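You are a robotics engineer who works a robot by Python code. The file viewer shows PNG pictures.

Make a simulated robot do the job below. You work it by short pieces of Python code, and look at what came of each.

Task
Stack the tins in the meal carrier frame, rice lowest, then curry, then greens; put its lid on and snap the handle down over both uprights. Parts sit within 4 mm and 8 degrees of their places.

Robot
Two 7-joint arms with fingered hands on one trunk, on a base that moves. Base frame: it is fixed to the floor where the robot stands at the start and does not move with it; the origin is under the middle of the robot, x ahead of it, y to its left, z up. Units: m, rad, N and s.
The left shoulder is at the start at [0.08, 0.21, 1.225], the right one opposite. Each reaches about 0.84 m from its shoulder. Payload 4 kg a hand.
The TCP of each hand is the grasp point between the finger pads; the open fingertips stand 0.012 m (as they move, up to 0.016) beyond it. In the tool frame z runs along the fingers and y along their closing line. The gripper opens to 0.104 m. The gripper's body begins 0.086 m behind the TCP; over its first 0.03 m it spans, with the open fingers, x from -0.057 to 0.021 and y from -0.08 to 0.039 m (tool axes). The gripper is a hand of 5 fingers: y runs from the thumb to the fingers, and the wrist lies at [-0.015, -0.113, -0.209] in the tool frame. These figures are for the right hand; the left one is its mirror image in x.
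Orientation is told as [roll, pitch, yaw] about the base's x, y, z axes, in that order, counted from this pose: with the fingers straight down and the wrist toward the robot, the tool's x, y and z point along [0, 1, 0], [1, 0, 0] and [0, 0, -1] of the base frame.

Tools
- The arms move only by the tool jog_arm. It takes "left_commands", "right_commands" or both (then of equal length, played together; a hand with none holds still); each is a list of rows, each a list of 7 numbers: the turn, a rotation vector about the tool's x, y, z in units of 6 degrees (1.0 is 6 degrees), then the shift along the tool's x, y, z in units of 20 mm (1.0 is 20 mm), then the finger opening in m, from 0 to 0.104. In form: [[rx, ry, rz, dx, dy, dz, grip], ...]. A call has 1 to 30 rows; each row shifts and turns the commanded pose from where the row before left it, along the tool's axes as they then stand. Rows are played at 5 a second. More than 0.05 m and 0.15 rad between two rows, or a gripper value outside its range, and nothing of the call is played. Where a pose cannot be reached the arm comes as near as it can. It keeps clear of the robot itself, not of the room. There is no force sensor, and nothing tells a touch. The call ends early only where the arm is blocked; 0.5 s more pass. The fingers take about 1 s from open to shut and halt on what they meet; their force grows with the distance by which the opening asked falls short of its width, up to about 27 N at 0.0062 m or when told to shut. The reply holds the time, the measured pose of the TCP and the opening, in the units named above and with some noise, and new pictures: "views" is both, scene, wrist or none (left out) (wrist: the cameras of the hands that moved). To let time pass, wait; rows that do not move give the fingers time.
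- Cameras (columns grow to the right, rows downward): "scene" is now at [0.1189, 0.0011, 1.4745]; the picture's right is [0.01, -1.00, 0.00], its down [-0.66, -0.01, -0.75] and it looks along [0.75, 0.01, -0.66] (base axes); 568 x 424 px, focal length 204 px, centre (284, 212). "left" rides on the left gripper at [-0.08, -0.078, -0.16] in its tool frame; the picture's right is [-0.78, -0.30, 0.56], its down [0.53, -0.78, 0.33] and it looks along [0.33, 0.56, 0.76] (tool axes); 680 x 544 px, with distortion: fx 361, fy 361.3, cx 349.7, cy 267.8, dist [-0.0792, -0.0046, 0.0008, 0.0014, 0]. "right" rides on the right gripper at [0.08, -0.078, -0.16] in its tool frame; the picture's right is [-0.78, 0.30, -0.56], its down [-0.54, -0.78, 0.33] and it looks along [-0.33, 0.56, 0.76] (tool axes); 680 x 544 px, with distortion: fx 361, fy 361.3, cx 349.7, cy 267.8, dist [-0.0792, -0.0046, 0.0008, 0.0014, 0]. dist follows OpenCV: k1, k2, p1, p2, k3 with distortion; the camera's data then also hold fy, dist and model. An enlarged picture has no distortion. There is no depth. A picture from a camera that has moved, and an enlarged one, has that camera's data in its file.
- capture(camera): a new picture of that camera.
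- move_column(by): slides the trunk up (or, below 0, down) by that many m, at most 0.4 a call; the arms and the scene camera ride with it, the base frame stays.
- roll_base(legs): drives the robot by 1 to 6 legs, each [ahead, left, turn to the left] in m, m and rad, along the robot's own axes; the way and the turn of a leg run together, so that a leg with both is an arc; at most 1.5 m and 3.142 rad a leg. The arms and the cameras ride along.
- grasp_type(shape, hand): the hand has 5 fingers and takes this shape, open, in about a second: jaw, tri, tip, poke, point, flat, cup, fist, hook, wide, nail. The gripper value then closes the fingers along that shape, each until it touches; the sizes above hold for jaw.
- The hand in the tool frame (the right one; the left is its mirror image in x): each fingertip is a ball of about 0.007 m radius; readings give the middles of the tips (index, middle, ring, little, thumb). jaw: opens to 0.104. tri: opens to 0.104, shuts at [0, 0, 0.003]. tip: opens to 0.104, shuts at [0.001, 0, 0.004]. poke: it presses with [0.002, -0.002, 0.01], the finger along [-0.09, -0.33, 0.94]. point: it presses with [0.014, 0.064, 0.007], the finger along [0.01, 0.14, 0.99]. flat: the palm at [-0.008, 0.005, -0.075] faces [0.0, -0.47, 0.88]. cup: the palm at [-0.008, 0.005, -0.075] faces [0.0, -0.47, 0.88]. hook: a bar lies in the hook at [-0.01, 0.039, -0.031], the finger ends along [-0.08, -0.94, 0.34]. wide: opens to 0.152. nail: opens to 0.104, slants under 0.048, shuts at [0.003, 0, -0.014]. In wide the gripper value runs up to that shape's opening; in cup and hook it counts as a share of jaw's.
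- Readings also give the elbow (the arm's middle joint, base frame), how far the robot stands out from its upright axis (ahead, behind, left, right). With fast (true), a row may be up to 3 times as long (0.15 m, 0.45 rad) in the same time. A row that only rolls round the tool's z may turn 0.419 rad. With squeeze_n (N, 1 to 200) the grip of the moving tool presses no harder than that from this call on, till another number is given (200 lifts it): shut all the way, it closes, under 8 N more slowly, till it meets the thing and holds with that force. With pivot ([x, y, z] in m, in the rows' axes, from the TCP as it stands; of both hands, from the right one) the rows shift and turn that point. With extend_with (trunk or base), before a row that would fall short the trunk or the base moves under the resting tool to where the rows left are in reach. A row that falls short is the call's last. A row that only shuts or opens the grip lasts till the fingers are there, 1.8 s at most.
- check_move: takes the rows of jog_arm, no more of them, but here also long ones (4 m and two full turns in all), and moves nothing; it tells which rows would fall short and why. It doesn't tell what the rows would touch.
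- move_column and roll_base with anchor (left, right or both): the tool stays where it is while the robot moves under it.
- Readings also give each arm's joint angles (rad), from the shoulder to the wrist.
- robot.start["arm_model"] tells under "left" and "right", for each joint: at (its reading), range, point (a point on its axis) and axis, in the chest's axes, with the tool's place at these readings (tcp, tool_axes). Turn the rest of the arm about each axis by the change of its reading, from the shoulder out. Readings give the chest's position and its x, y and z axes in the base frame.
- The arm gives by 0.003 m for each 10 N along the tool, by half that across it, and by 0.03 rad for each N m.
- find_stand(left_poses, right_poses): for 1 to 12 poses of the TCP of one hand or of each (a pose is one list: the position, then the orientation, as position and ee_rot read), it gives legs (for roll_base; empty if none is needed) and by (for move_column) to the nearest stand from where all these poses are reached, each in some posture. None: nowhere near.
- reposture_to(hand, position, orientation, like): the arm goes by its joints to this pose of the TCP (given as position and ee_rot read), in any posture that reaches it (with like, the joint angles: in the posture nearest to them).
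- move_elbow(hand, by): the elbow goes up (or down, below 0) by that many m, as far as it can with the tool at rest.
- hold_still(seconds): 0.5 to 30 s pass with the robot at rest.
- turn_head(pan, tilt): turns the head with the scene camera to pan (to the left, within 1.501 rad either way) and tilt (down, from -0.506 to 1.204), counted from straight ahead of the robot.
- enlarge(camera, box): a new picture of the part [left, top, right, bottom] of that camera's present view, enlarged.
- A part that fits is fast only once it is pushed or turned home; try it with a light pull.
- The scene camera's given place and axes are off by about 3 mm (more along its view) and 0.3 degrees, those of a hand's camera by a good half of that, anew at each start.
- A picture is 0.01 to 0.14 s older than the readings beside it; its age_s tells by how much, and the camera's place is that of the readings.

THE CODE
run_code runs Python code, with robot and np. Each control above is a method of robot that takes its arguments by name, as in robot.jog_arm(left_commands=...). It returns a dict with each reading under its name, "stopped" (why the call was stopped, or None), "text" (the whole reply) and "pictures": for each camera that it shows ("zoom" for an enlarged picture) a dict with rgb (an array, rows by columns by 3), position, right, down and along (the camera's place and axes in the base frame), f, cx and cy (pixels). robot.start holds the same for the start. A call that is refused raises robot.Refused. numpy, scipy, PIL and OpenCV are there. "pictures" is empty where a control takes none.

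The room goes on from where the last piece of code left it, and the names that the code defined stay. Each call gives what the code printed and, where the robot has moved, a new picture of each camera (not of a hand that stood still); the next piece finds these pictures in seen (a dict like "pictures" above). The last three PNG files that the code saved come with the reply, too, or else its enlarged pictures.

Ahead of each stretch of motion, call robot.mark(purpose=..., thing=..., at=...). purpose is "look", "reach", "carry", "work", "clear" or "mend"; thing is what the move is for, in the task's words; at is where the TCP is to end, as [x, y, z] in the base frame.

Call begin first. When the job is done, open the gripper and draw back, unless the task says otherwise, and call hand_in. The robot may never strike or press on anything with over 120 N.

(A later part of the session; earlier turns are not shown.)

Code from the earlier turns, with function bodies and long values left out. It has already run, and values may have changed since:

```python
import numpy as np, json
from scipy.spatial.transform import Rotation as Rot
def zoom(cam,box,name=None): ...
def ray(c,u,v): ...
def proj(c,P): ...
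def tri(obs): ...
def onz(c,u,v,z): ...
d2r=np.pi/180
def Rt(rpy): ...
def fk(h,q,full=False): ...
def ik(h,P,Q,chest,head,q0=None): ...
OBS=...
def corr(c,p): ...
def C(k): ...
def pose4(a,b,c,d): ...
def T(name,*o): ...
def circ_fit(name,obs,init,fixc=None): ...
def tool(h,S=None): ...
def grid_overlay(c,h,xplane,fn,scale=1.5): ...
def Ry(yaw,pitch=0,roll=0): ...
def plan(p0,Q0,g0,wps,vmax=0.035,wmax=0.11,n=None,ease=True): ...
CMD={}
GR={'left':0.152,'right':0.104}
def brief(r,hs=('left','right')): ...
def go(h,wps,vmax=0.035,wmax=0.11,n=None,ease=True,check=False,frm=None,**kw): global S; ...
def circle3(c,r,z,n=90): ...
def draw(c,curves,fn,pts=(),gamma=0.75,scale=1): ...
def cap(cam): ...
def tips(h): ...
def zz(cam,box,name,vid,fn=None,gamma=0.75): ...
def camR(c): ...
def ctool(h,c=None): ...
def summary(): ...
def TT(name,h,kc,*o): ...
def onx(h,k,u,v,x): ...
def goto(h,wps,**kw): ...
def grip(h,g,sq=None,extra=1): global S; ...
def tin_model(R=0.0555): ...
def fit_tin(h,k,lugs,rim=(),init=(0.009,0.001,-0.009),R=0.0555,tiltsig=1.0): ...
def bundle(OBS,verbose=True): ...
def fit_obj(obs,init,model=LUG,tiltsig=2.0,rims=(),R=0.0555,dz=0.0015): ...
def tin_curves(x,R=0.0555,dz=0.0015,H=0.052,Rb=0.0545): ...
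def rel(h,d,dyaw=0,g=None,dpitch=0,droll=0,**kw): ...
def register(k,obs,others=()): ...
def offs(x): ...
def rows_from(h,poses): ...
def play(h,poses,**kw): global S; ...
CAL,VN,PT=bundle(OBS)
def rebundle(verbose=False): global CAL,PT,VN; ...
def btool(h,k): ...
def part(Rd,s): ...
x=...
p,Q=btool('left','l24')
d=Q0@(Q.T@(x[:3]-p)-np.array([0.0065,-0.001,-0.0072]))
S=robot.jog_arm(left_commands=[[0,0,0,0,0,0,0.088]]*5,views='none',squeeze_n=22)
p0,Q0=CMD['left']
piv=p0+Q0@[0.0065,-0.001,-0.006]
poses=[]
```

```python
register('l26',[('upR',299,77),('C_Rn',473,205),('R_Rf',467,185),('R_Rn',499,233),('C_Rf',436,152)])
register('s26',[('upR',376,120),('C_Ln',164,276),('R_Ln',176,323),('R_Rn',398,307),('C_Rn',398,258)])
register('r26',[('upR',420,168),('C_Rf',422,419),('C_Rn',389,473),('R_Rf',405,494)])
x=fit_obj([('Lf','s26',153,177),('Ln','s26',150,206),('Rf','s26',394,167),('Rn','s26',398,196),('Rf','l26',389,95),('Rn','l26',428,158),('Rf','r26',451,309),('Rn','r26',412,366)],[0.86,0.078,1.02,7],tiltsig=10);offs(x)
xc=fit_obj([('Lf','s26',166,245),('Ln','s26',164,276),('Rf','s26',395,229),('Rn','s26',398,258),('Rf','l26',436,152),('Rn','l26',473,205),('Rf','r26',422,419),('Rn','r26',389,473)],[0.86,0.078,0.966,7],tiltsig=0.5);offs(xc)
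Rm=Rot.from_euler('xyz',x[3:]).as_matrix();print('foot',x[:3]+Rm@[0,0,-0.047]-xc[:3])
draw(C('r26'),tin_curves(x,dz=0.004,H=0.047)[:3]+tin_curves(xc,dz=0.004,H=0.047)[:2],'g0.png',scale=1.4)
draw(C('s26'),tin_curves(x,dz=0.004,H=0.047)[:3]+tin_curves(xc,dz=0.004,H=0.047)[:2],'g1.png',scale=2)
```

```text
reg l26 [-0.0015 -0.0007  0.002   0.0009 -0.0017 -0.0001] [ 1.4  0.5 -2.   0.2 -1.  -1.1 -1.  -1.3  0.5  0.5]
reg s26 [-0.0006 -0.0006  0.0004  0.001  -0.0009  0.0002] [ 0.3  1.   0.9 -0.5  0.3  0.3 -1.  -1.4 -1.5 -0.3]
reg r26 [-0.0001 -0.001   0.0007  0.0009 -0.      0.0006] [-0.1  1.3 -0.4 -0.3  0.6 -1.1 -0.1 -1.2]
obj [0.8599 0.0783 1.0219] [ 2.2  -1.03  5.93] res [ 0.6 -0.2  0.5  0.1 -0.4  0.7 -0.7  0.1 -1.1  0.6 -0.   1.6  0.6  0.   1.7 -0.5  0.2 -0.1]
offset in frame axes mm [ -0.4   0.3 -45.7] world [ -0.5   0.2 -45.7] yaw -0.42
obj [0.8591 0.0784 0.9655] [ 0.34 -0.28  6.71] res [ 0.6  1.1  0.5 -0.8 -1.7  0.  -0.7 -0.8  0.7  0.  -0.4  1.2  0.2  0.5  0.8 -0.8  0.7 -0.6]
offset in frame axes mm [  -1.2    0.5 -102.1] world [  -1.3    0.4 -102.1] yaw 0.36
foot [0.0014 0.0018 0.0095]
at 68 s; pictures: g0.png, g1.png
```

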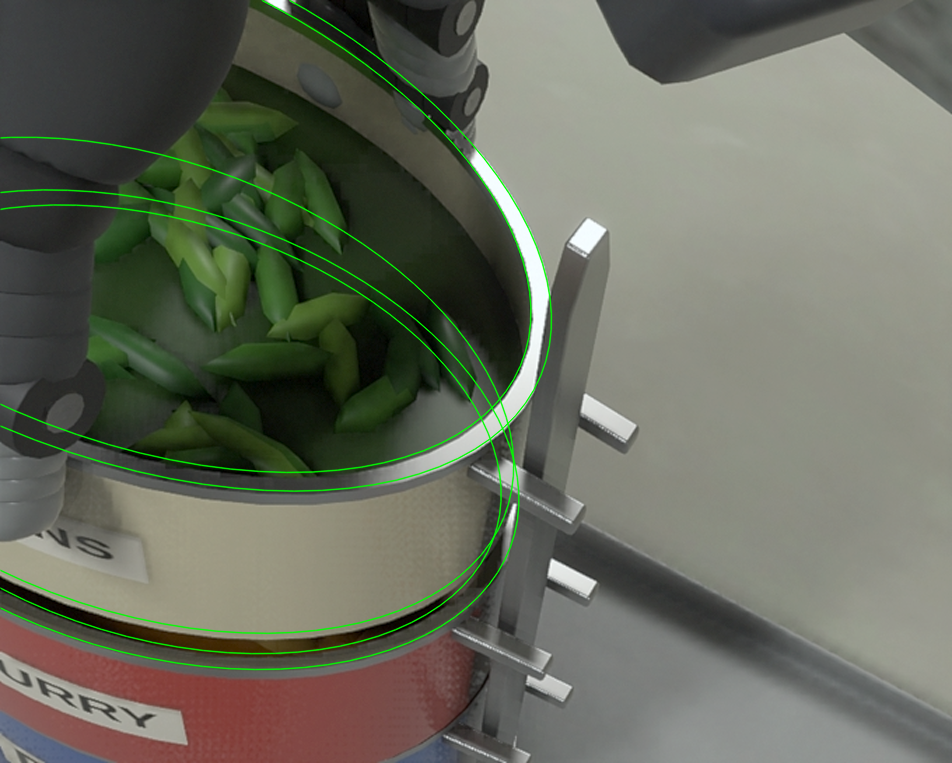

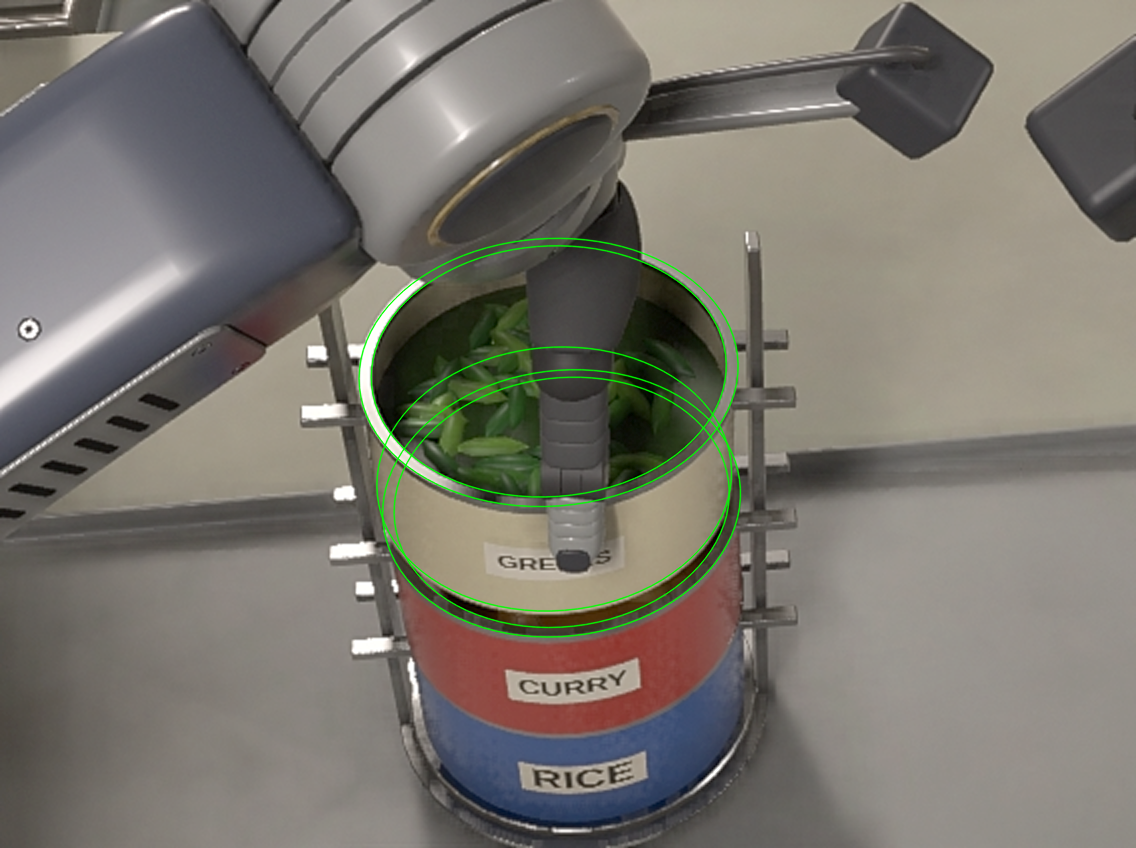

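```python
p0,Q0=CMD['left'];piv=p0+Q0@[0.0065,-0.001,-0.006]
poses=[]
for s,dz in [(0.6,-0.001),(1,-0.003),(1,-0.006),(1,-0.0083)]:
    Rd=Rot.from_euler('xyz',s*np.array([-1.8,0.7,0.4])*d2r).as_matrix()
    poses.append((piv+Rd@(p0-piv)+[-0.0004*s,0,dz],Rd@Q0,0.088))
robot.mark(purpose='mend',thing='greens tin',at=[float(v) for v in poses[-1][0]])
play('left',poses)
zz('left',[280,190,560,500],'l27',27,'g0.png')
zz('scene',[215,190,310,270],'s27',27,'g1.png')
zz('right',[40,20,260,200],'r27',27,'g2.png')
```

```text
t 69.0 stopped None
left [0.8579, 0.0708, 1.0093] rpy deg [-1.95  0.57  5.9 ] gap 0.0991 q [0.37, 1.19, -1.166, 1.546, 0.595, -1.595, 1.025] elbow [0.613, 0.3259, 1.1061]
   tips [[-0.0083, 0.0602, 0.002], [0.0111, 0.0593, 0.0046], [0.0276, 0.0558, 0.0004], [0.043, 0.0513, -0.0159], [0.0002, -0.06, 0.0016]]
   err mm [0.4 0.4 0.4] deg [-0.2  -0.03 -0.3 ]
at 69 s; pictures: scene, left, g0.png, g1.png, g2.png
```

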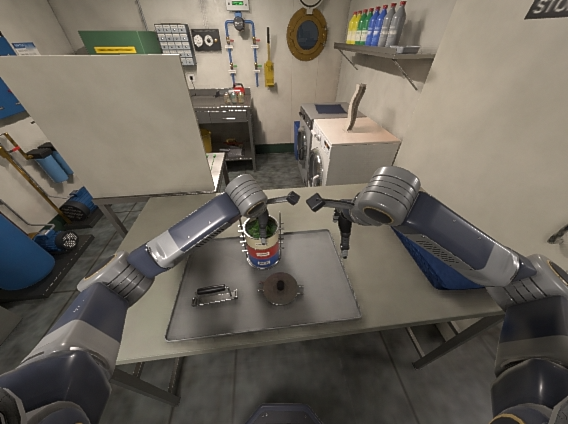

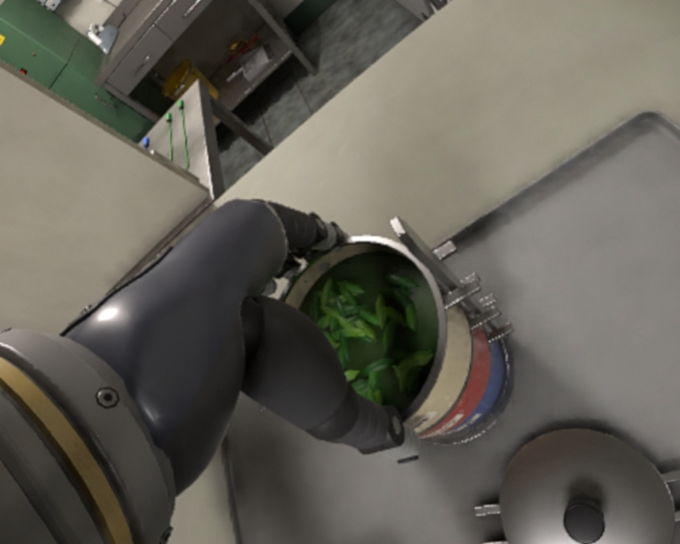

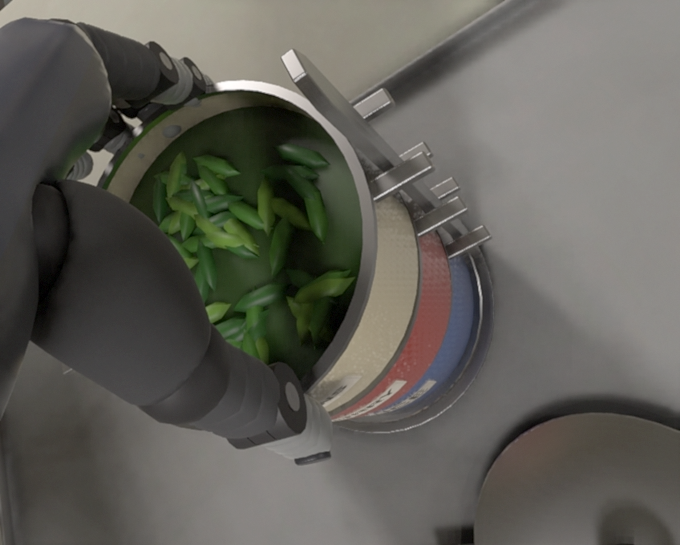

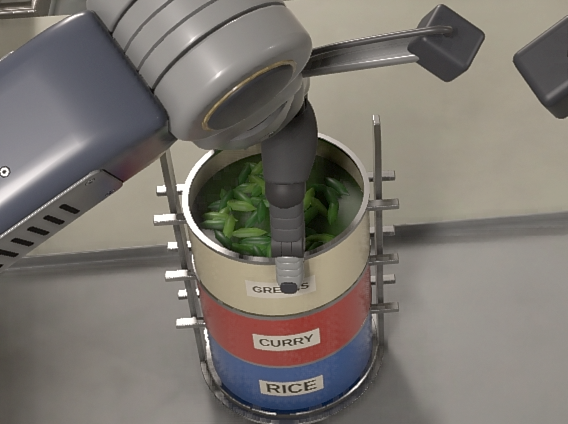

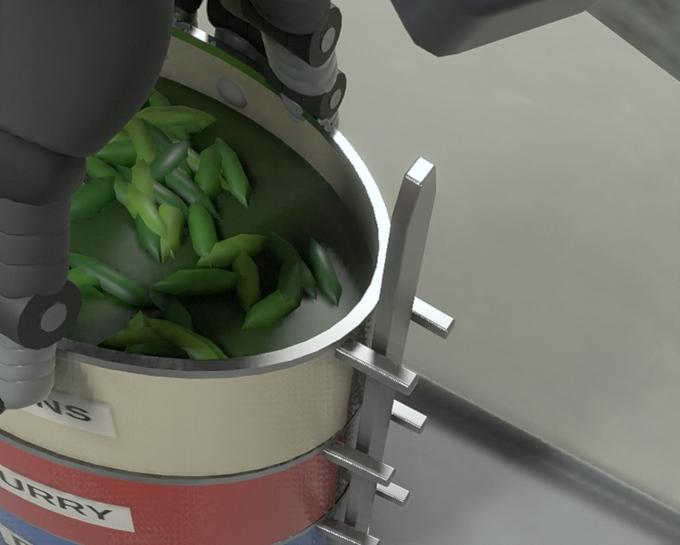

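```python
robot.mark(purpose='clear',thing='greens tin',at=[0.735,0.32,1.12])
grip('left',0.128)
p0,Q0=CMD['left']
wps=[(p0+[0,0,0.06],Q0,0.128),(p0+[-0.025,0.05,0.102],Ry(8),0.12),([0.735,0.32,1.12],Ry(11.4),0.104)]
go('left',wps)
zz('scene',[215,200,310,276],'s28',28,'g0.png')
zz('right',[40,20,260,200],'r28',28,'g1.png')
zz('left',[500,0,680,200],'l28',28,'g2.png')
```

```text
t 70.4 stopped None
left [0.857, 0.0683, 1.0083] rpy deg [-1.83  0.57  5.9 ] gap 0.127 q [0.37, 1.189, -1.168, 1.55, 0.593, -1.595, 1.026] elbow [0.613, 0.3259, 1.1061]
   tips [[-0.0055, 0.0711, -0.0038], [0.0107, 0.0707, -0.0032], [0.0282, 0.071, -0.0065], [0.0436, 0.0677, -0.0284], [0.0005, -0.0719, -0.0045]]
t 73.6 stopped None
left [0.7357, 0.3205, 1.1184] rpy deg [-0.29 -0.17 11.17] gap 0.1031 q [1.225, 1.372, -0.977, 1.984, 1.115, -1.73, 0.712] elbow [0.4434, 0.4878, 1.1558]
   tips [[-0.0068, 0.0587, 0.0013], [0.0111, 0.0589, 0.004], [0.027, 0.0602, -0.0002], [0.0423, 0.0545, -0.0168], [0.0004, -0.0601, 0.0018]]
   err mm [ 0.7  0.5 -1.6] deg [-0.25 -0.22 -0.23]
at 74 s; pictures: scene, left, g0.png, g1.png, g2.png
```

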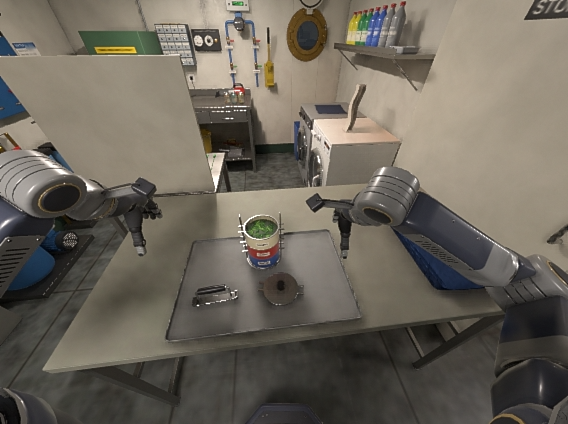

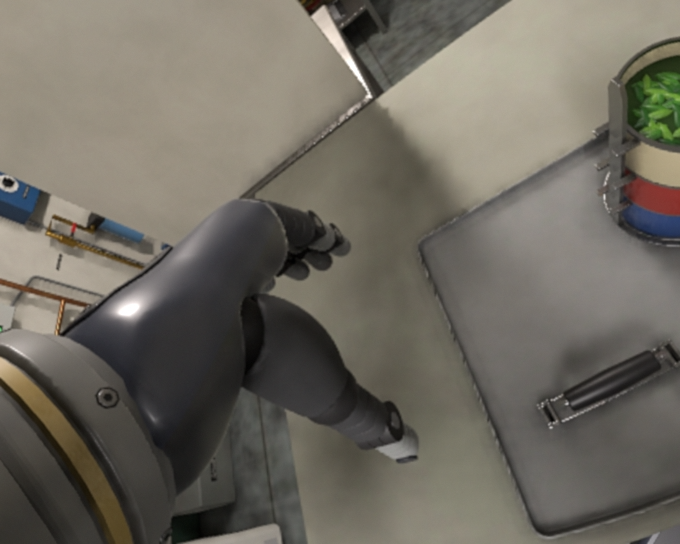

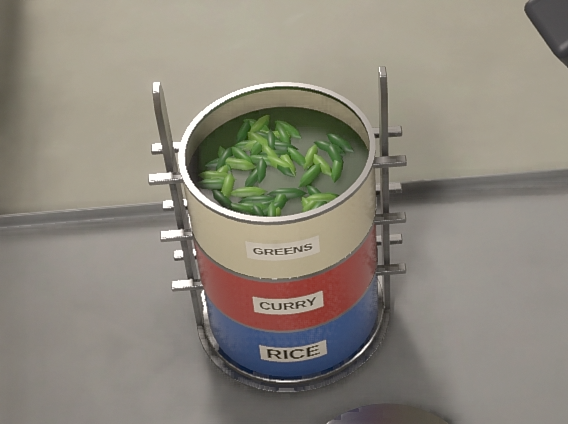

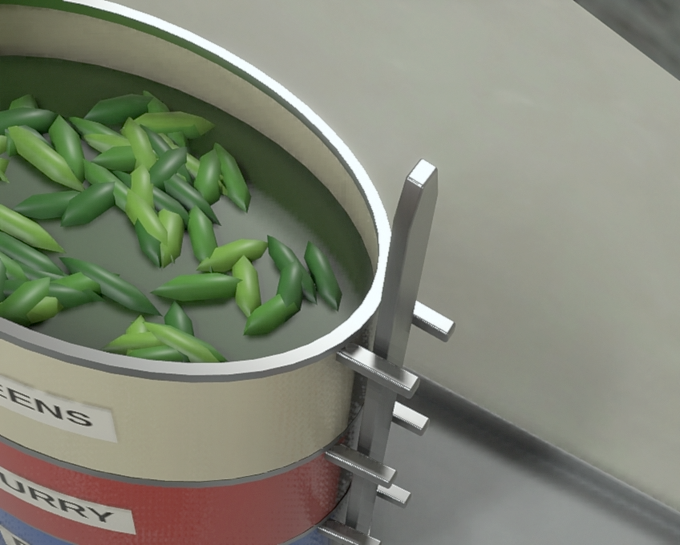

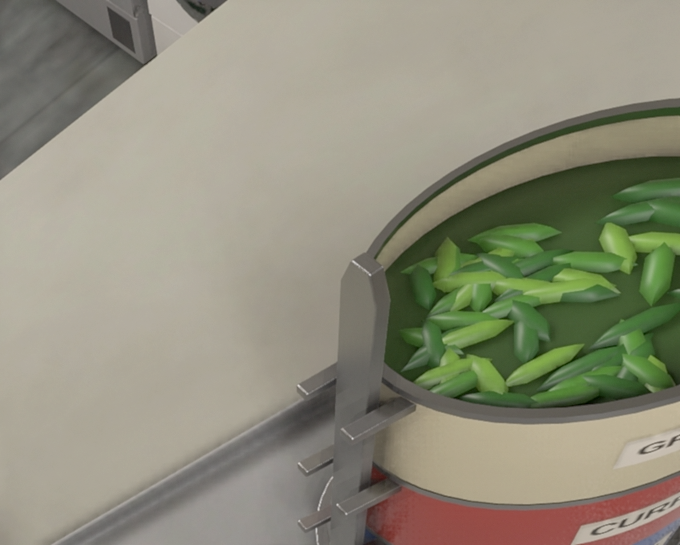

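```python
zz('scene',[185,255,315,330],'s28b',28,'g0.png')
zz('right',[0,255,150,400],'r28b',28,'g1.png')
zz('left',[530,325,680,445],'l28b',28,'g2.png')
```

```text
at 74 s; pictures: g0.png, g1.png, g2.png
```

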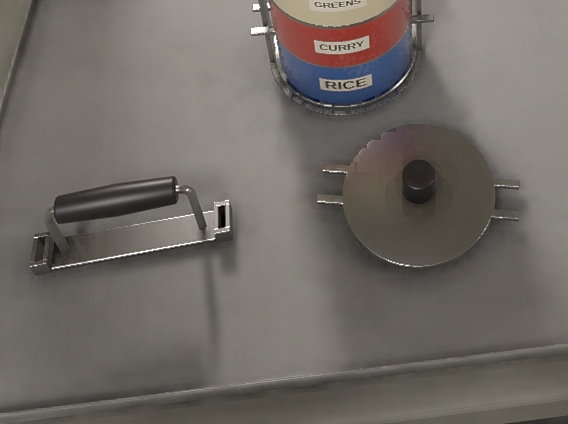

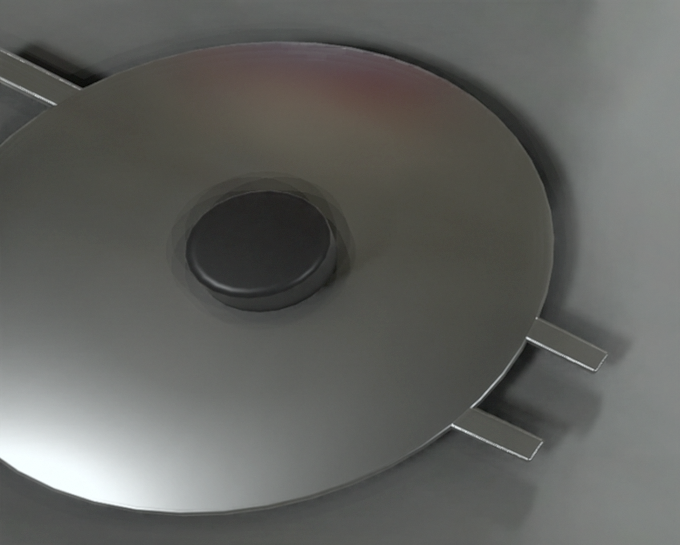

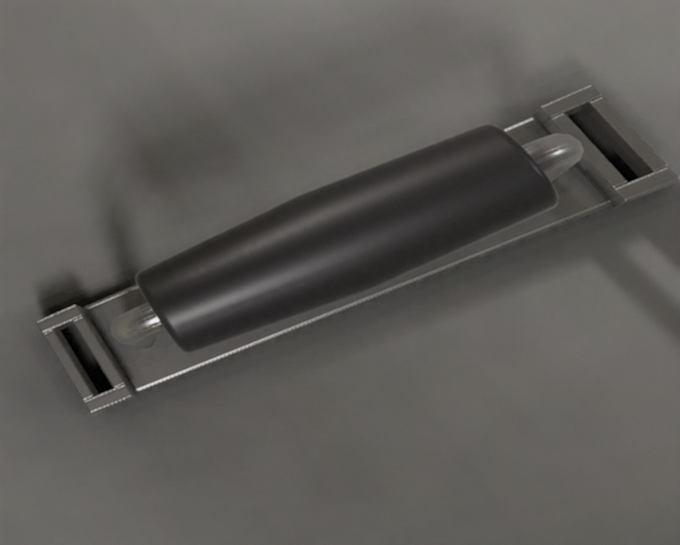

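```python
OBS['upL1']=OBS.pop('upL');OBS['upR1']=OBS.pop('upR')
OBS['upL']=[('s28',156,86),('l28',367,265)];OBS['upR']=[('s28',382,70),('r28',422,172)]
OBS['G_Lf']=[('s28',151,147),('l28',300,388)];OBS['G_Ln']=[('s28',148,178),('l28',346,433)]
OBS['G_Rf']=[('s28',402,129),('r28',450,327)];OBS['G_Rn']=[('s28',406,158),('r28',413,382)]
OBS['C2_Lf']=[('s28',163,204),('l28',301,466)];OBS['C2_Ln']=[('s28',160,235),('l28',342,508)]
OBS['C2_Rf']=[('s28',402,185),('r28',424,422)];OBS['C2_Rn']=[('s28',406,215),('r28',391,476)]
OBS['lRf']+=[('r28b',601,361),('s28b',519,183)];OBS['lRn']+=[('r28b',536,449),('s28b',518,214)]
OBS['lLf']+=[('s28b',324,168)];OBS['lLn']+=[('s28b',318,198)];OBS['knob']+=[('r28b',257,245)]
OBS['slotR']+=[('l28b',609,143),('s28b',223,214)];OBS['slotL']+=[('l28b',85,359),('s28b',39,247)]
rebundle();summary();print(pose4('G_Lf','G_Ln','G_Rf','G_Rn'));print(pose4('C2_Lf','C2_Ln','C2_Rf','C2_Rn'));print({k:PT[k] for k in ['upL','upR','G_Lf','G_Ln','G_Rf','G_Rn','knob','slotL','slotR']})
for v in VN:
    if v[1]==28: print(v,VN[v])
circ_fit('knob top',[('r_lid',[(308,238),(355,209),(409,255),(362,280)]),('l_lid',[(249,248),(305,204),(345,225),(290,268)]),('r28b',[(187,248),(262,191),(331,235),(250,298)])],[0.734,0.012,0.895,0.012])
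circ_fit('knob bottom',[('r_lid',[(312,290),(360,316),(400,300)]),('l_lid',[(255,297),(285,307),(335,285)]),('s2_rice',[(147,201)]),('r28b',[(255,312),(310,296)])],[0.734,0.012,0.88,0.012],fixc=PT['knob'][:2])
```

```text
scene [-0.0002  0.001   0.0018  0.0034  0.0007 -0.0009]
left [-0.0019  0.0012 -0.0045 -0.0001 -0.002   0.0012]
right [-0.0003  0.0014 -0.0006 -0.0017  0.0002  0.0004]
curry [ 0.8852 -0.0987  0.9122] 0.96 0.1435
rice [ 0.7212 -0.1417  0.9129] -74.85 0.1434
greens [0.8413 0.2549 0.9119] 19.37 0.143
lid [0.7313 0.0136 0.8728] -4.72 0.1432
frame [0.8598 0.0773 1.0668] 7.8 0.1215
handle [0.6959 0.2096 0.8783] 11.52 0.1209
(array([0.8582, 0.0768, 1.0131]), np.float64(6.343115036352273), np.float64(0.14377804450489368), np.float64(0.024820011472548184))
(array([0.8579, 0.0767, 0.9656]), np.float64(5.904360620671014), np.float64(0.14359512620571294), np.float64(0.025367714222513577))
{'upL': array([0.8516, 0.1375, 1.0675]), 'upR': array([0.8681, 0.0171, 1.0661]), 'G_Lf': array([0.8625, 0.1497, 1.0125]), 'G_Ln': array([0.8379, 0.1468, 1.0129]), 'G_Rf': array([0.878 , 0.0066, 1.0134]), 'G_Rn': array([0.8542, 0.0041, 1.0135]), 'knob': array([0.7307, 0.0135, 0.8964]), 'slotL': array([0.6838, 0.2688, 0.8788]), 'slotR': array([0.708 , 0.1504, 0.8779])}
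('left', 28) [-0.001  -0.0014  0.0015  0.0007 -0.001  -0.0003]
('right', 28) [-0.     -0.0006  0.0004  0.0001  0.0001  0.0005]
('scene', 28) [-0.0002 -0.0003  0.      0.0006 -0.0002 -0.0001]
knob top [0.7313 0.0134 0.8952 0.0117] rms 0.0002
knob bottom [ 0.734  -5.7183  0.877   0.0117] rms 0.0002
at 74 s; pictures: none, as the robot has not moved
```

```python
LID,LY=pose4('lLf','lLn','lRf','lRn')[:2]
Ql=Ry(LY)
gL=np.r_[0.7312,0.0135,0.891]-Ql@[-0.002,0,0];print(gL)
robot.mark(purpose='reach',thing='lid',at=[float(v) for v in gL])
S=robot.grasp_type(shape='tri',hand='right');GR['right']=0.104;brief(S,('right',))
wps=[(gL+[0.002,-0.025,0.085],Ql,0.058),(gL+[0,0,0.028],Ql,0.048)]
ps=go('right',wps,vmax=0.032,check=True)
go('right',wps,vmax=0.032)
zz('right',[150,220,450,500],'r29',29,'g0.png')
zz('scene',[235,235,330,315],'s29',29,'g1.png')
```

```text
[0.7314 0.0155 0.891 ]
t 74.5 stopped None
right [0.7602, -0.1408, 1.0821] rpy deg [-0.06  0.   -2.81] gap 0.1016 q [0.682, 1.36, -1.138, 1.979, 0.901, -1.791, 1.063] elbow [0.5738, -0.408, 1.154]
   tips [[0.0081, 0.059, 0.0033], [-0.0095, 0.0606, 0.0027], [-0.025, -0.008, -0.0521], [-0.0369, -0.0094, -0.0566], [0.0001, -0.0603, 0.0016]]
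10 rows every row is in reach
right fingertips at the last pose, as now bent (base frame): [[0.789, 0.018, 0.917], [0.789, 0.001, 0.917], [0.72, -0.009, 0.972], [0.718, -0.021, 0.976], [0.67, 0.02, 0.918]]
t 77.0 stopped None
right [0.7301, 0.0162, 0.9207] rpy deg [ 0.   -0.17 -4.76] gap 0.0461 q [0.22, 1.129, -1.581, 1.778, 0.483, -1.667, 1.567] elbow [0.6208, -0.2851, 1.0977]
   tips [[0.0086, 0.0282, 0.0034], [-0.009, 0.029, 0.0034], [-0.0248, -0.0071, -0.0559], [-0.0363, -0.0083, -0.063], [-0.0005, -0.0298, 0.003]]
   err mm [-1.3  0.7  1.7] deg [-0.01 -0.17 -0.03]
at 77 s; pictures: scene, right, g0.png, g1.png
```

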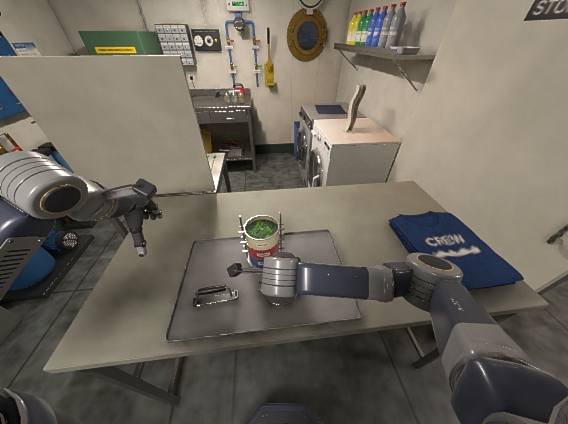

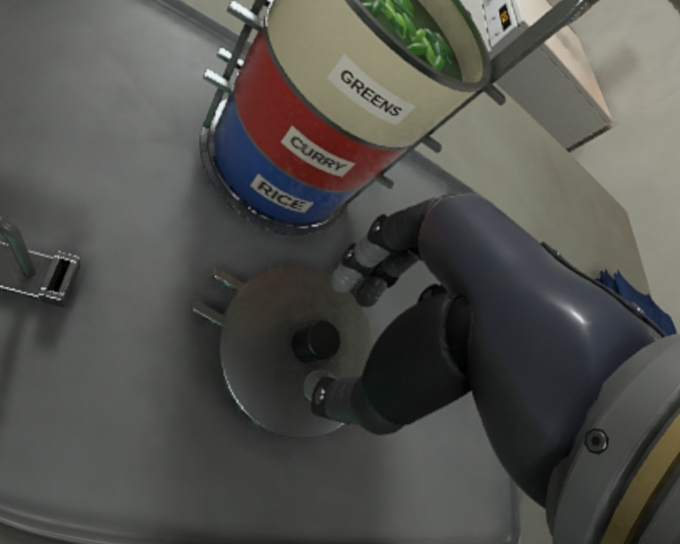

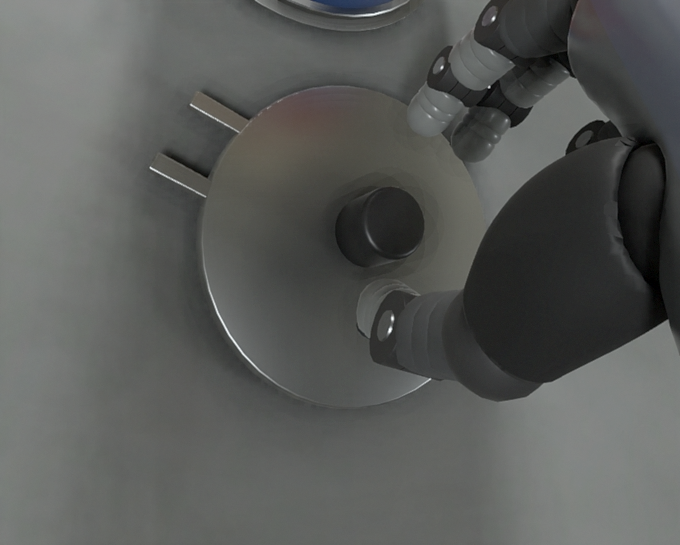

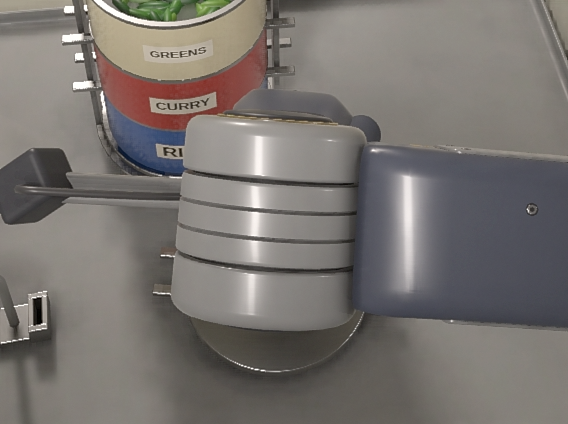

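```python
register('r29',[('lLf',195,97),('lLn',155,159),('knob',394,222)])
p,Q=btool('right','r29');K=np.array([0.7312,0.0135,0.8955]);print(p,Q.T@(K-p))
d=np.r_[K[:2],0.8915]-p-Q@[0,-0.0003,0];print(d)
robot.mark(purpose='reach',thing='lid',at=[float(v) for v in p+d])
rel('right',d,g=0.043,vmax=0.015)
S=robot.jog_arm(right_commands=[[0,0,0,0,0,0,0.0]]*2,views='none',squeeze_n=14);GR['right']=0.0;brief(S,('right',))
zz('right',[150,220,450,500],'r30',30,'g0.png')
```

```text
reg r29 [ 0.0001 -0.0003 -0.0002  0.0002 -0.     -0.0002] [-0.6  0.2 -0.2  0.4  0.9 -0.8]
[0.7295 0.0167 0.9217] [-0.003   0.0019  0.0262]
[ 0.002  -0.0032 -0.0302]
t 78.4 stopped None
right [0.7329, 0.0111, 0.8911] rpy deg [ 0.11 -0.17 -4.76] gap 0.0422 q [0.25, 1.093, -1.653, 1.747, 0.436, -1.593, 1.588] elbow [0.6137, -0.2956, 1.0888]
   tips [[0.0086, 0.0282, 0.0034], [-0.0088, 0.0288, 0.0037], [-0.0249, -0.0069, -0.055], [-0.0369, -0.0082, -0.0614], [-0.0003, -0.0291, 0.0026]]
   err mm [-0.5 -1.2  2.3] deg [ 0.1  -0.18 -0.03]
t 80.5 stopped None
right [0.7327, 0.0111, 0.891] rpy deg [ 0.11 -0.17 -4.76] gap 0.0161 q [0.248, 1.093, -1.653, 1.747, 0.436, -1.593, 1.588] elbow [0.6137, -0.2956, 1.0888]
   tips [[0.0087, 0.0136, 0.0036], [-0.0094, 0.0137, 0.0028], [-0.0255, -0.0078, -0.0615], [-0.0359, -0.0069, -0.0666], [0.0001, -0.018, 0.0039]]
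at 81 s; pictures: scene, right, g0.png
```

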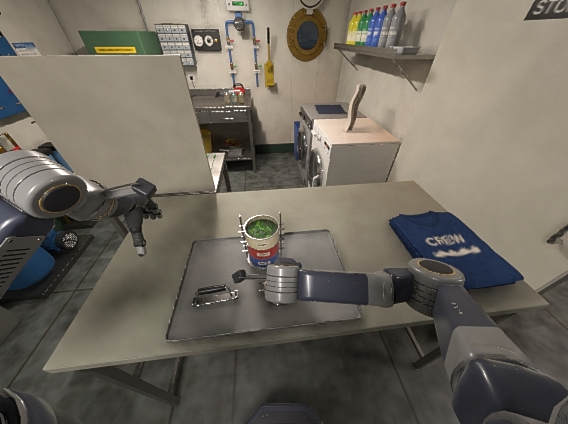

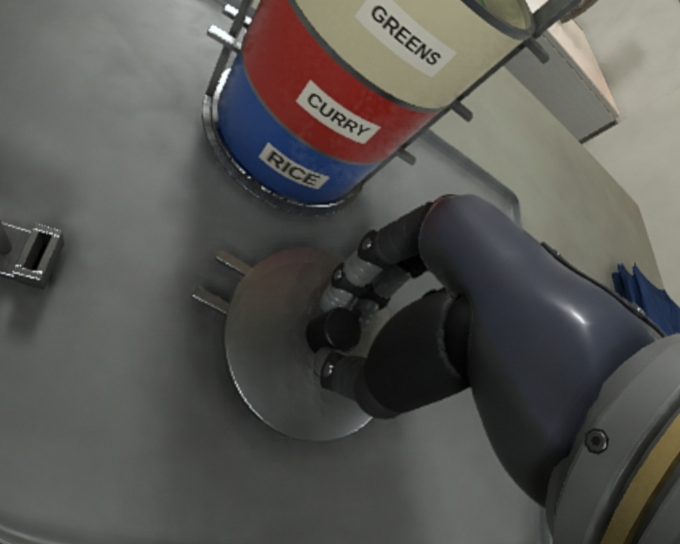

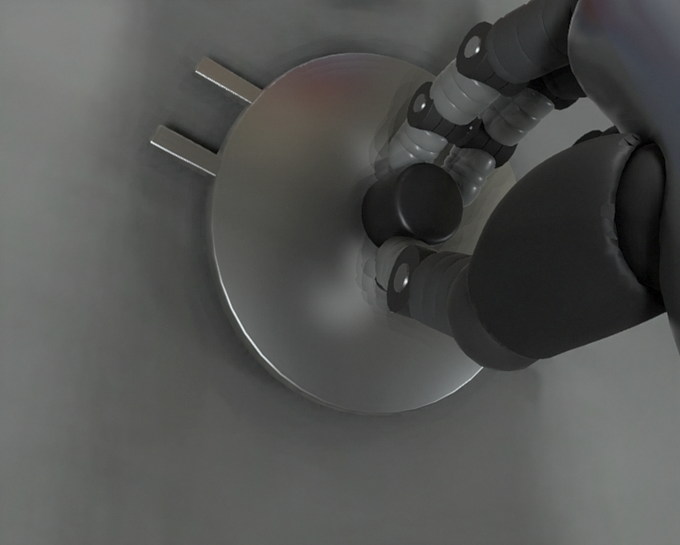

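```python
PT['upL']=onz(C('l28'),367,265,1.0675);PT['upR']=onz(C('r28'),422,172,1.0675);print(PT['upL'],PT['upR'],onz(C('s28'),156,86,1.0675),onz(C('s28'),382,70,1.0675))
summary()
GS=pose4('G_Lf','G_Ln','G_Rf','G_Rn')[0]
p0,Q0=CMD['right'];Qf=Ry(6.5)
top=np.array([0.8595,0.0775,1.103])
wps=[(p0+[0.001,0.002,0.05],Q0,0),([0.745,0.03,1.045],Ry(0),0),([0.79,0.06,1.105],Ry(5),0),(top,Qf,0)]
ps=go('right',wps,vmax=0.03,check=True);print(np.array([p for p,Q in ps]))
robot.mark(purpose='carry',thing='lid',at=[0.859,0.0772,1.04])
go('right',wps,vmax=0.03)
zz('right',[150,220,450,500],'r31',31,'g0.png')
zz('scene',[215,170,310,250],'s31',31,'g1.png')
zz('left',[500,0,680,200],'l31',31,'g2.png')
```

```text
[0.8514 0.1375 1.0675] [0.8665 0.0165 1.0675] [0.8529 0.1375 1.0675] [0.8672 0.0172 1.0675]
curry [ 0.8852 -0.0987  0.9122] 0.96 0.1435
rice [ 0.7212 -0.1417  0.9129] -74.85 0.1434
greens [0.8413 0.2549 0.9119] 19.37 0.143
lid [0.7313 0.0136 0.8728] -4.72 0.1432
frame [0.8589 0.077  1.0675] 7.14 0.122
handle [0.6959 0.2096 0.8783] 11.52 0.1209
13 rows every row is in reach
right fingertips at the last pose, as now bent (base frame): [[0.87, 0.088, 1.1], [0.871, 0.07, 1.101], [0.853, 0.052, 1.165], [0.854, 0.041, 1.171], [0.839, 0.075, 1.101]]
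[[0.7334 0.0125 0.8985]
 [0.7338 0.0132 0.9193]
 [0.7347 0.0149 0.947 ]
 [0.7362 0.0176 0.9754]
 [0.7388 0.0216 1.0037]
 [0.7423 0.0266 1.0304]
 [0.7478 0.0329 1.0551]
 [0.7611 0.0435 1.0821]
 [0.7798 0.0551 1.1018]
 [0.8004 0.0639 1.105 ]
 [0.8261 0.071  1.1046]
 [0.8484 0.0756 1.1037]
 [0.8595 0.0775 1.103 ]]
t 83.7 stopped None
right [0.8587, 0.0775, 1.1028] rpy deg [-0.17 -0.06  6.42] gap 0.016 q [-0.028, 1.546, -1.201, 1.213, 0.841, -1.573, 0.995] elbow [0.6602, -0.2218, 1.2097]
   tips [[0.0087, 0.0136, 0.0036], [-0.0084, 0.012, 0.0031], [-0.025, -0.0045, -0.0656], [-0.0373, -0.0062, -0.0711], [0.0015, -0.017, 0.0027]]
   err mm [-0.8 -0.  -0.2] deg [-0.16 -0.08 -0.08]
at 84 s; pictures: scene, right, g0.png, g1.png, g2.png
```

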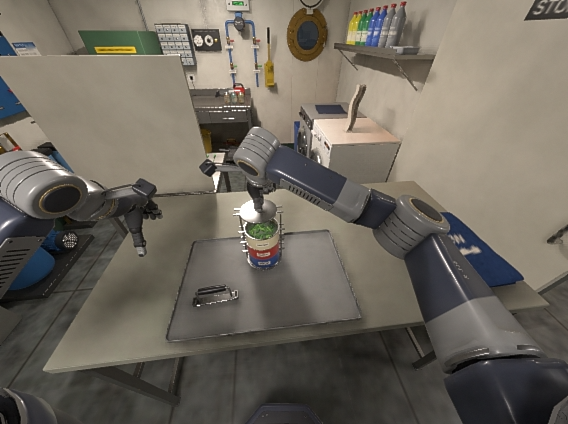

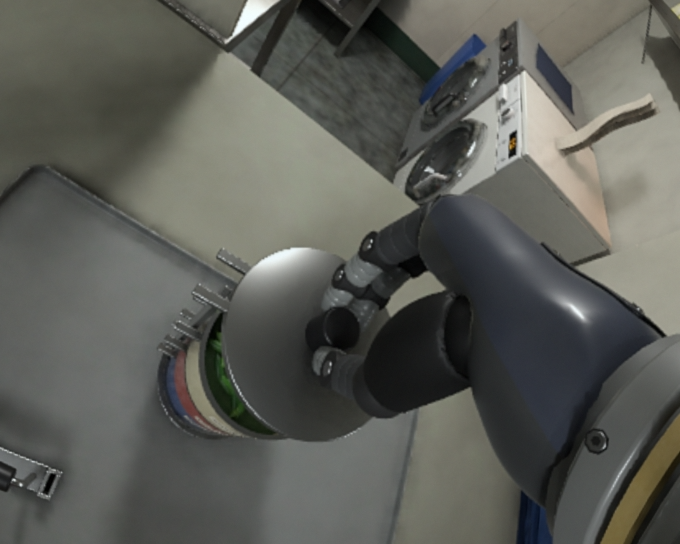

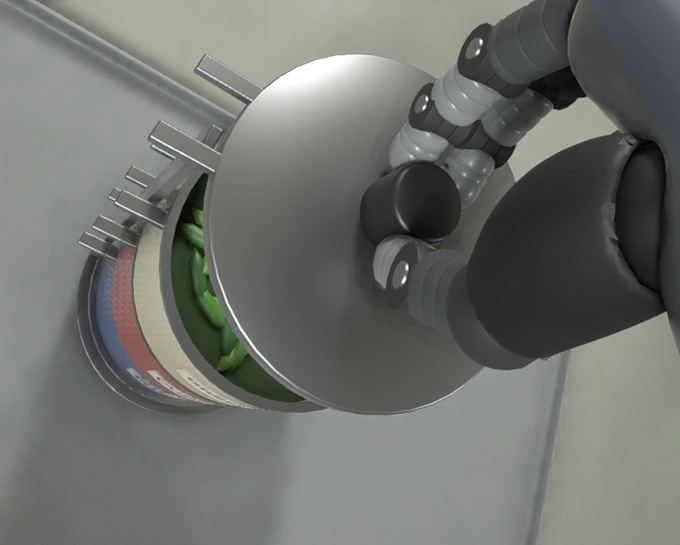

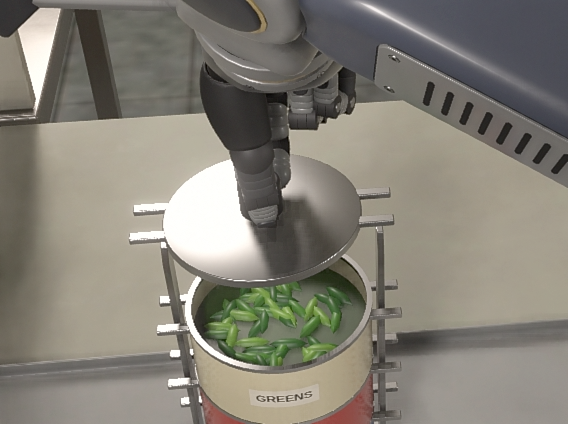

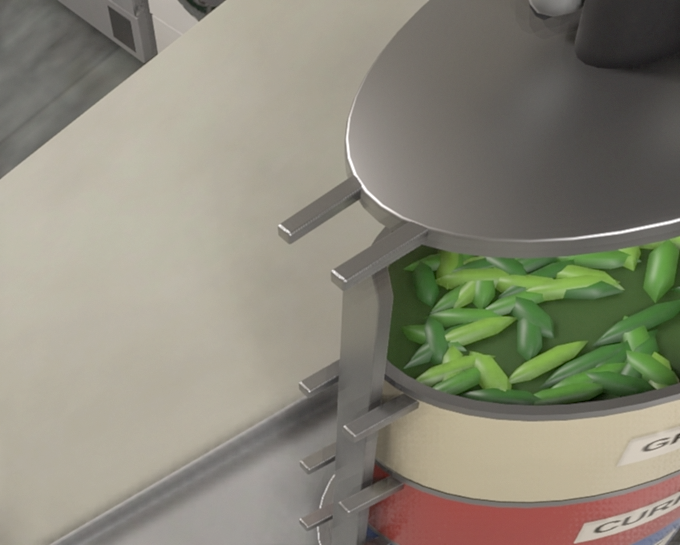

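```python
zz('right',[150,230,280,365],'r31b',31,'g0.png')
```

```text
at 84 s; pictures: g0.png
```

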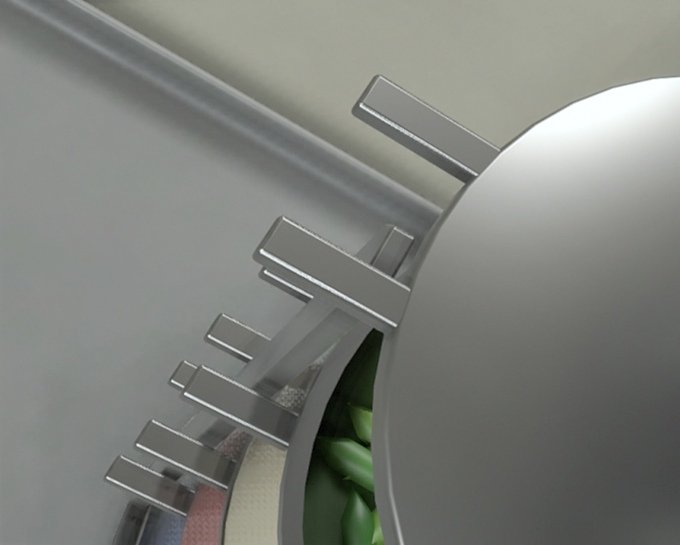

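```python
OBS['G_Lf']+=[('s31',160,299),('l31',301,386)];OBS['G_Ln']+=[('s31',157,329),('l31',347,430),('r31b',193,380)]
OBS['G_Rf']+=[('s31',397,282)];OBS['G_Rn']+=[('s31',401,311)]
OBS['C2_Lf']+=[('r31b',214,325),('l31',302,463),('s31',170,352)];OBS['C2_Ln']+=[('r31b',144,431),('s31',167,382),('l31',343,505)]
OBS['C2_Rf']+=[('s31',397,335)];OBS['C2_Rn']+=[('s31',400,363)]
OBS['upR']+=[('s31',380,229)]
OBS['lLf']+=[('r29',195,97)];OBS['lLn']+=[('r29',155,159)];OBS['knob']+=[('r29',394,222)]
rebundle();summary();print(pose4('G_Lf','G_Ln','G_Rf','G_Rn'));print(pose4('C2_Lf','C2_Ln','C2_Rf','C2_Rn'));print({k:PT[k] for k in ['upL','upR','G_Lf','G_Ln','G_Rf','G_Rn']})
for v in VN:
    if v[1]==31: print(v,VN[v])
GS=pose4('G_Lf','G_Ln','G_Rf','G_Rn')[0]
x=fit_obj([('Lf','s31',134,208),('Ln','s31',129,237),('Rf','s31',389,191),('Rn','s31',394,218),('Lf','r31b',369,90),('Ln','r31b',271,233),('Lf','l31',283,230),('Ln','l31',337,274)],[0.86,0.078,1.085,7],tiltsig=5);offs(x);print(x[:3]-GS)
print(proj(C('r31b'),PT['upL']))
```

```text
scene [-0.0003  0.0009  0.0018  0.0032  0.0009 -0.0011]
left [-0.0019  0.0012 -0.0047  0.0002 -0.0018  0.0011]
right [-0.0004  0.0013 -0.0007 -0.0018  0.0005  0.0002]
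curry [ 0.885  -0.0988  0.9123] 0.97 0.1435
rice [ 0.7211 -0.1418  0.913 ] -74.86 0.1434
greens [0.8412 0.2548 0.9119] 19.37 0.143
lid [0.7312 0.0135 0.8729] -4.75 0.1431
frame [0.8591 0.077  1.0672] 7.07 0.1216
handle [0.6958 0.2095 0.8783] 11.51 0.1209
(array([0.858 , 0.0766, 1.0128]), np.float64(6.021389930138767), np.float64(0.14351589207866017), np.float64(0.02465561471775854))
(array([0.8573, 0.0766, 0.9661]), np.float64(5.748740634558459), np.float64(0.14366013965888602), np.float64(0.024161193577875342))
{'upL': array([0.8516, 0.1373, 1.0673]), 'upR': array([0.8665, 0.0166, 1.067 ]), 'G_Lf': array([0.8627, 0.1494, 1.0118]), 'G_Ln': array([0.8383, 0.1465, 1.012 ]), 'G_Rf': array([0.8773, 0.0065, 1.0138]), 'G_Rn': array([0.8538, 0.004 , 1.0135])}
('left', 31) [ 0.0002 -0.0005 -0.0004  0.0003  0.0003 -0.0001]
('right', 31) [-0.0006 -0.0008 -0.0003  0.0003 -0.0003  0.0002]
('scene', 31) [-0.     -0.0003 -0.      0.0003 -0.     -0.0002]
obj [0.8579 0.0811 1.0848] [-0.87  0.61  5.74] res [-0.2  0.2  0.6 -0.8  0.3 -0.  -1.   0.1 -0.5  1.3  0.7  0.7 -1.5 -1.6 -1.8  0.1 -0.2  0.1]
offset in frame axes mm [-0.7  4.3 17.6] world [-1.2  4.2 17.6] yaw -1.33
[-0.0001  0.0045  0.072 ]
[[385.8211 259.3281]]
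at 84 s; pictures: none, as the robot has not moved
```

```python
p0,Q0=CMD['right'];Q1=Rot.from_euler('xyz',np.array([0,-0.3,0.6])*d2r).as_matrix()@Q0
c=np.array([0.0003,-0.0043,0])
play('right',[(p0+c*0.7+[0,0,-0.002],Q1,0),(p0+c+[0,0,-0.007],Q1,0),(p0+c+[0,0,-0.016],Q1,0),(p0+c+[0,0,-0.027],Q1,0),(p0+c+[0,0,-0.038],Q1,0),(p0+c+[0,0,-0.047],Q1,0),(p0+c+[0,0,-0.052],Q1,0)])
zz('right',[150,230,280,365],'r32',32,'g0.png')
zz('scene',[215,185,310,265],'s32',32,'g1.png')
zz('left',[500,0,680,200],'l32',32,'g2.png')
```

```text
t 85.3 stopped None
right [0.8568, 0.0729, 1.051] rpy deg [-0.23 -0.23  6.93] gap 0.0159 q [0.01, 1.436, -1.246, 1.271, 0.77, -1.508, 1.023] elbow [0.6586, -0.233, 1.1784]
   tips [[0.0087, 0.0136, 0.0036], [-0.0087, 0.0122, 0.0029], [-0.025, -0.0045, -0.0656], [-0.0373, -0.0062, -0.0711], [0.0001, -0.017, 0.0031]]
   err mm [-3.  -0.3  0. ] deg [-0.2   0.04 -0.17]
at 85 s; pictures: scene, right, g0.png, g1.png, g2.png
```

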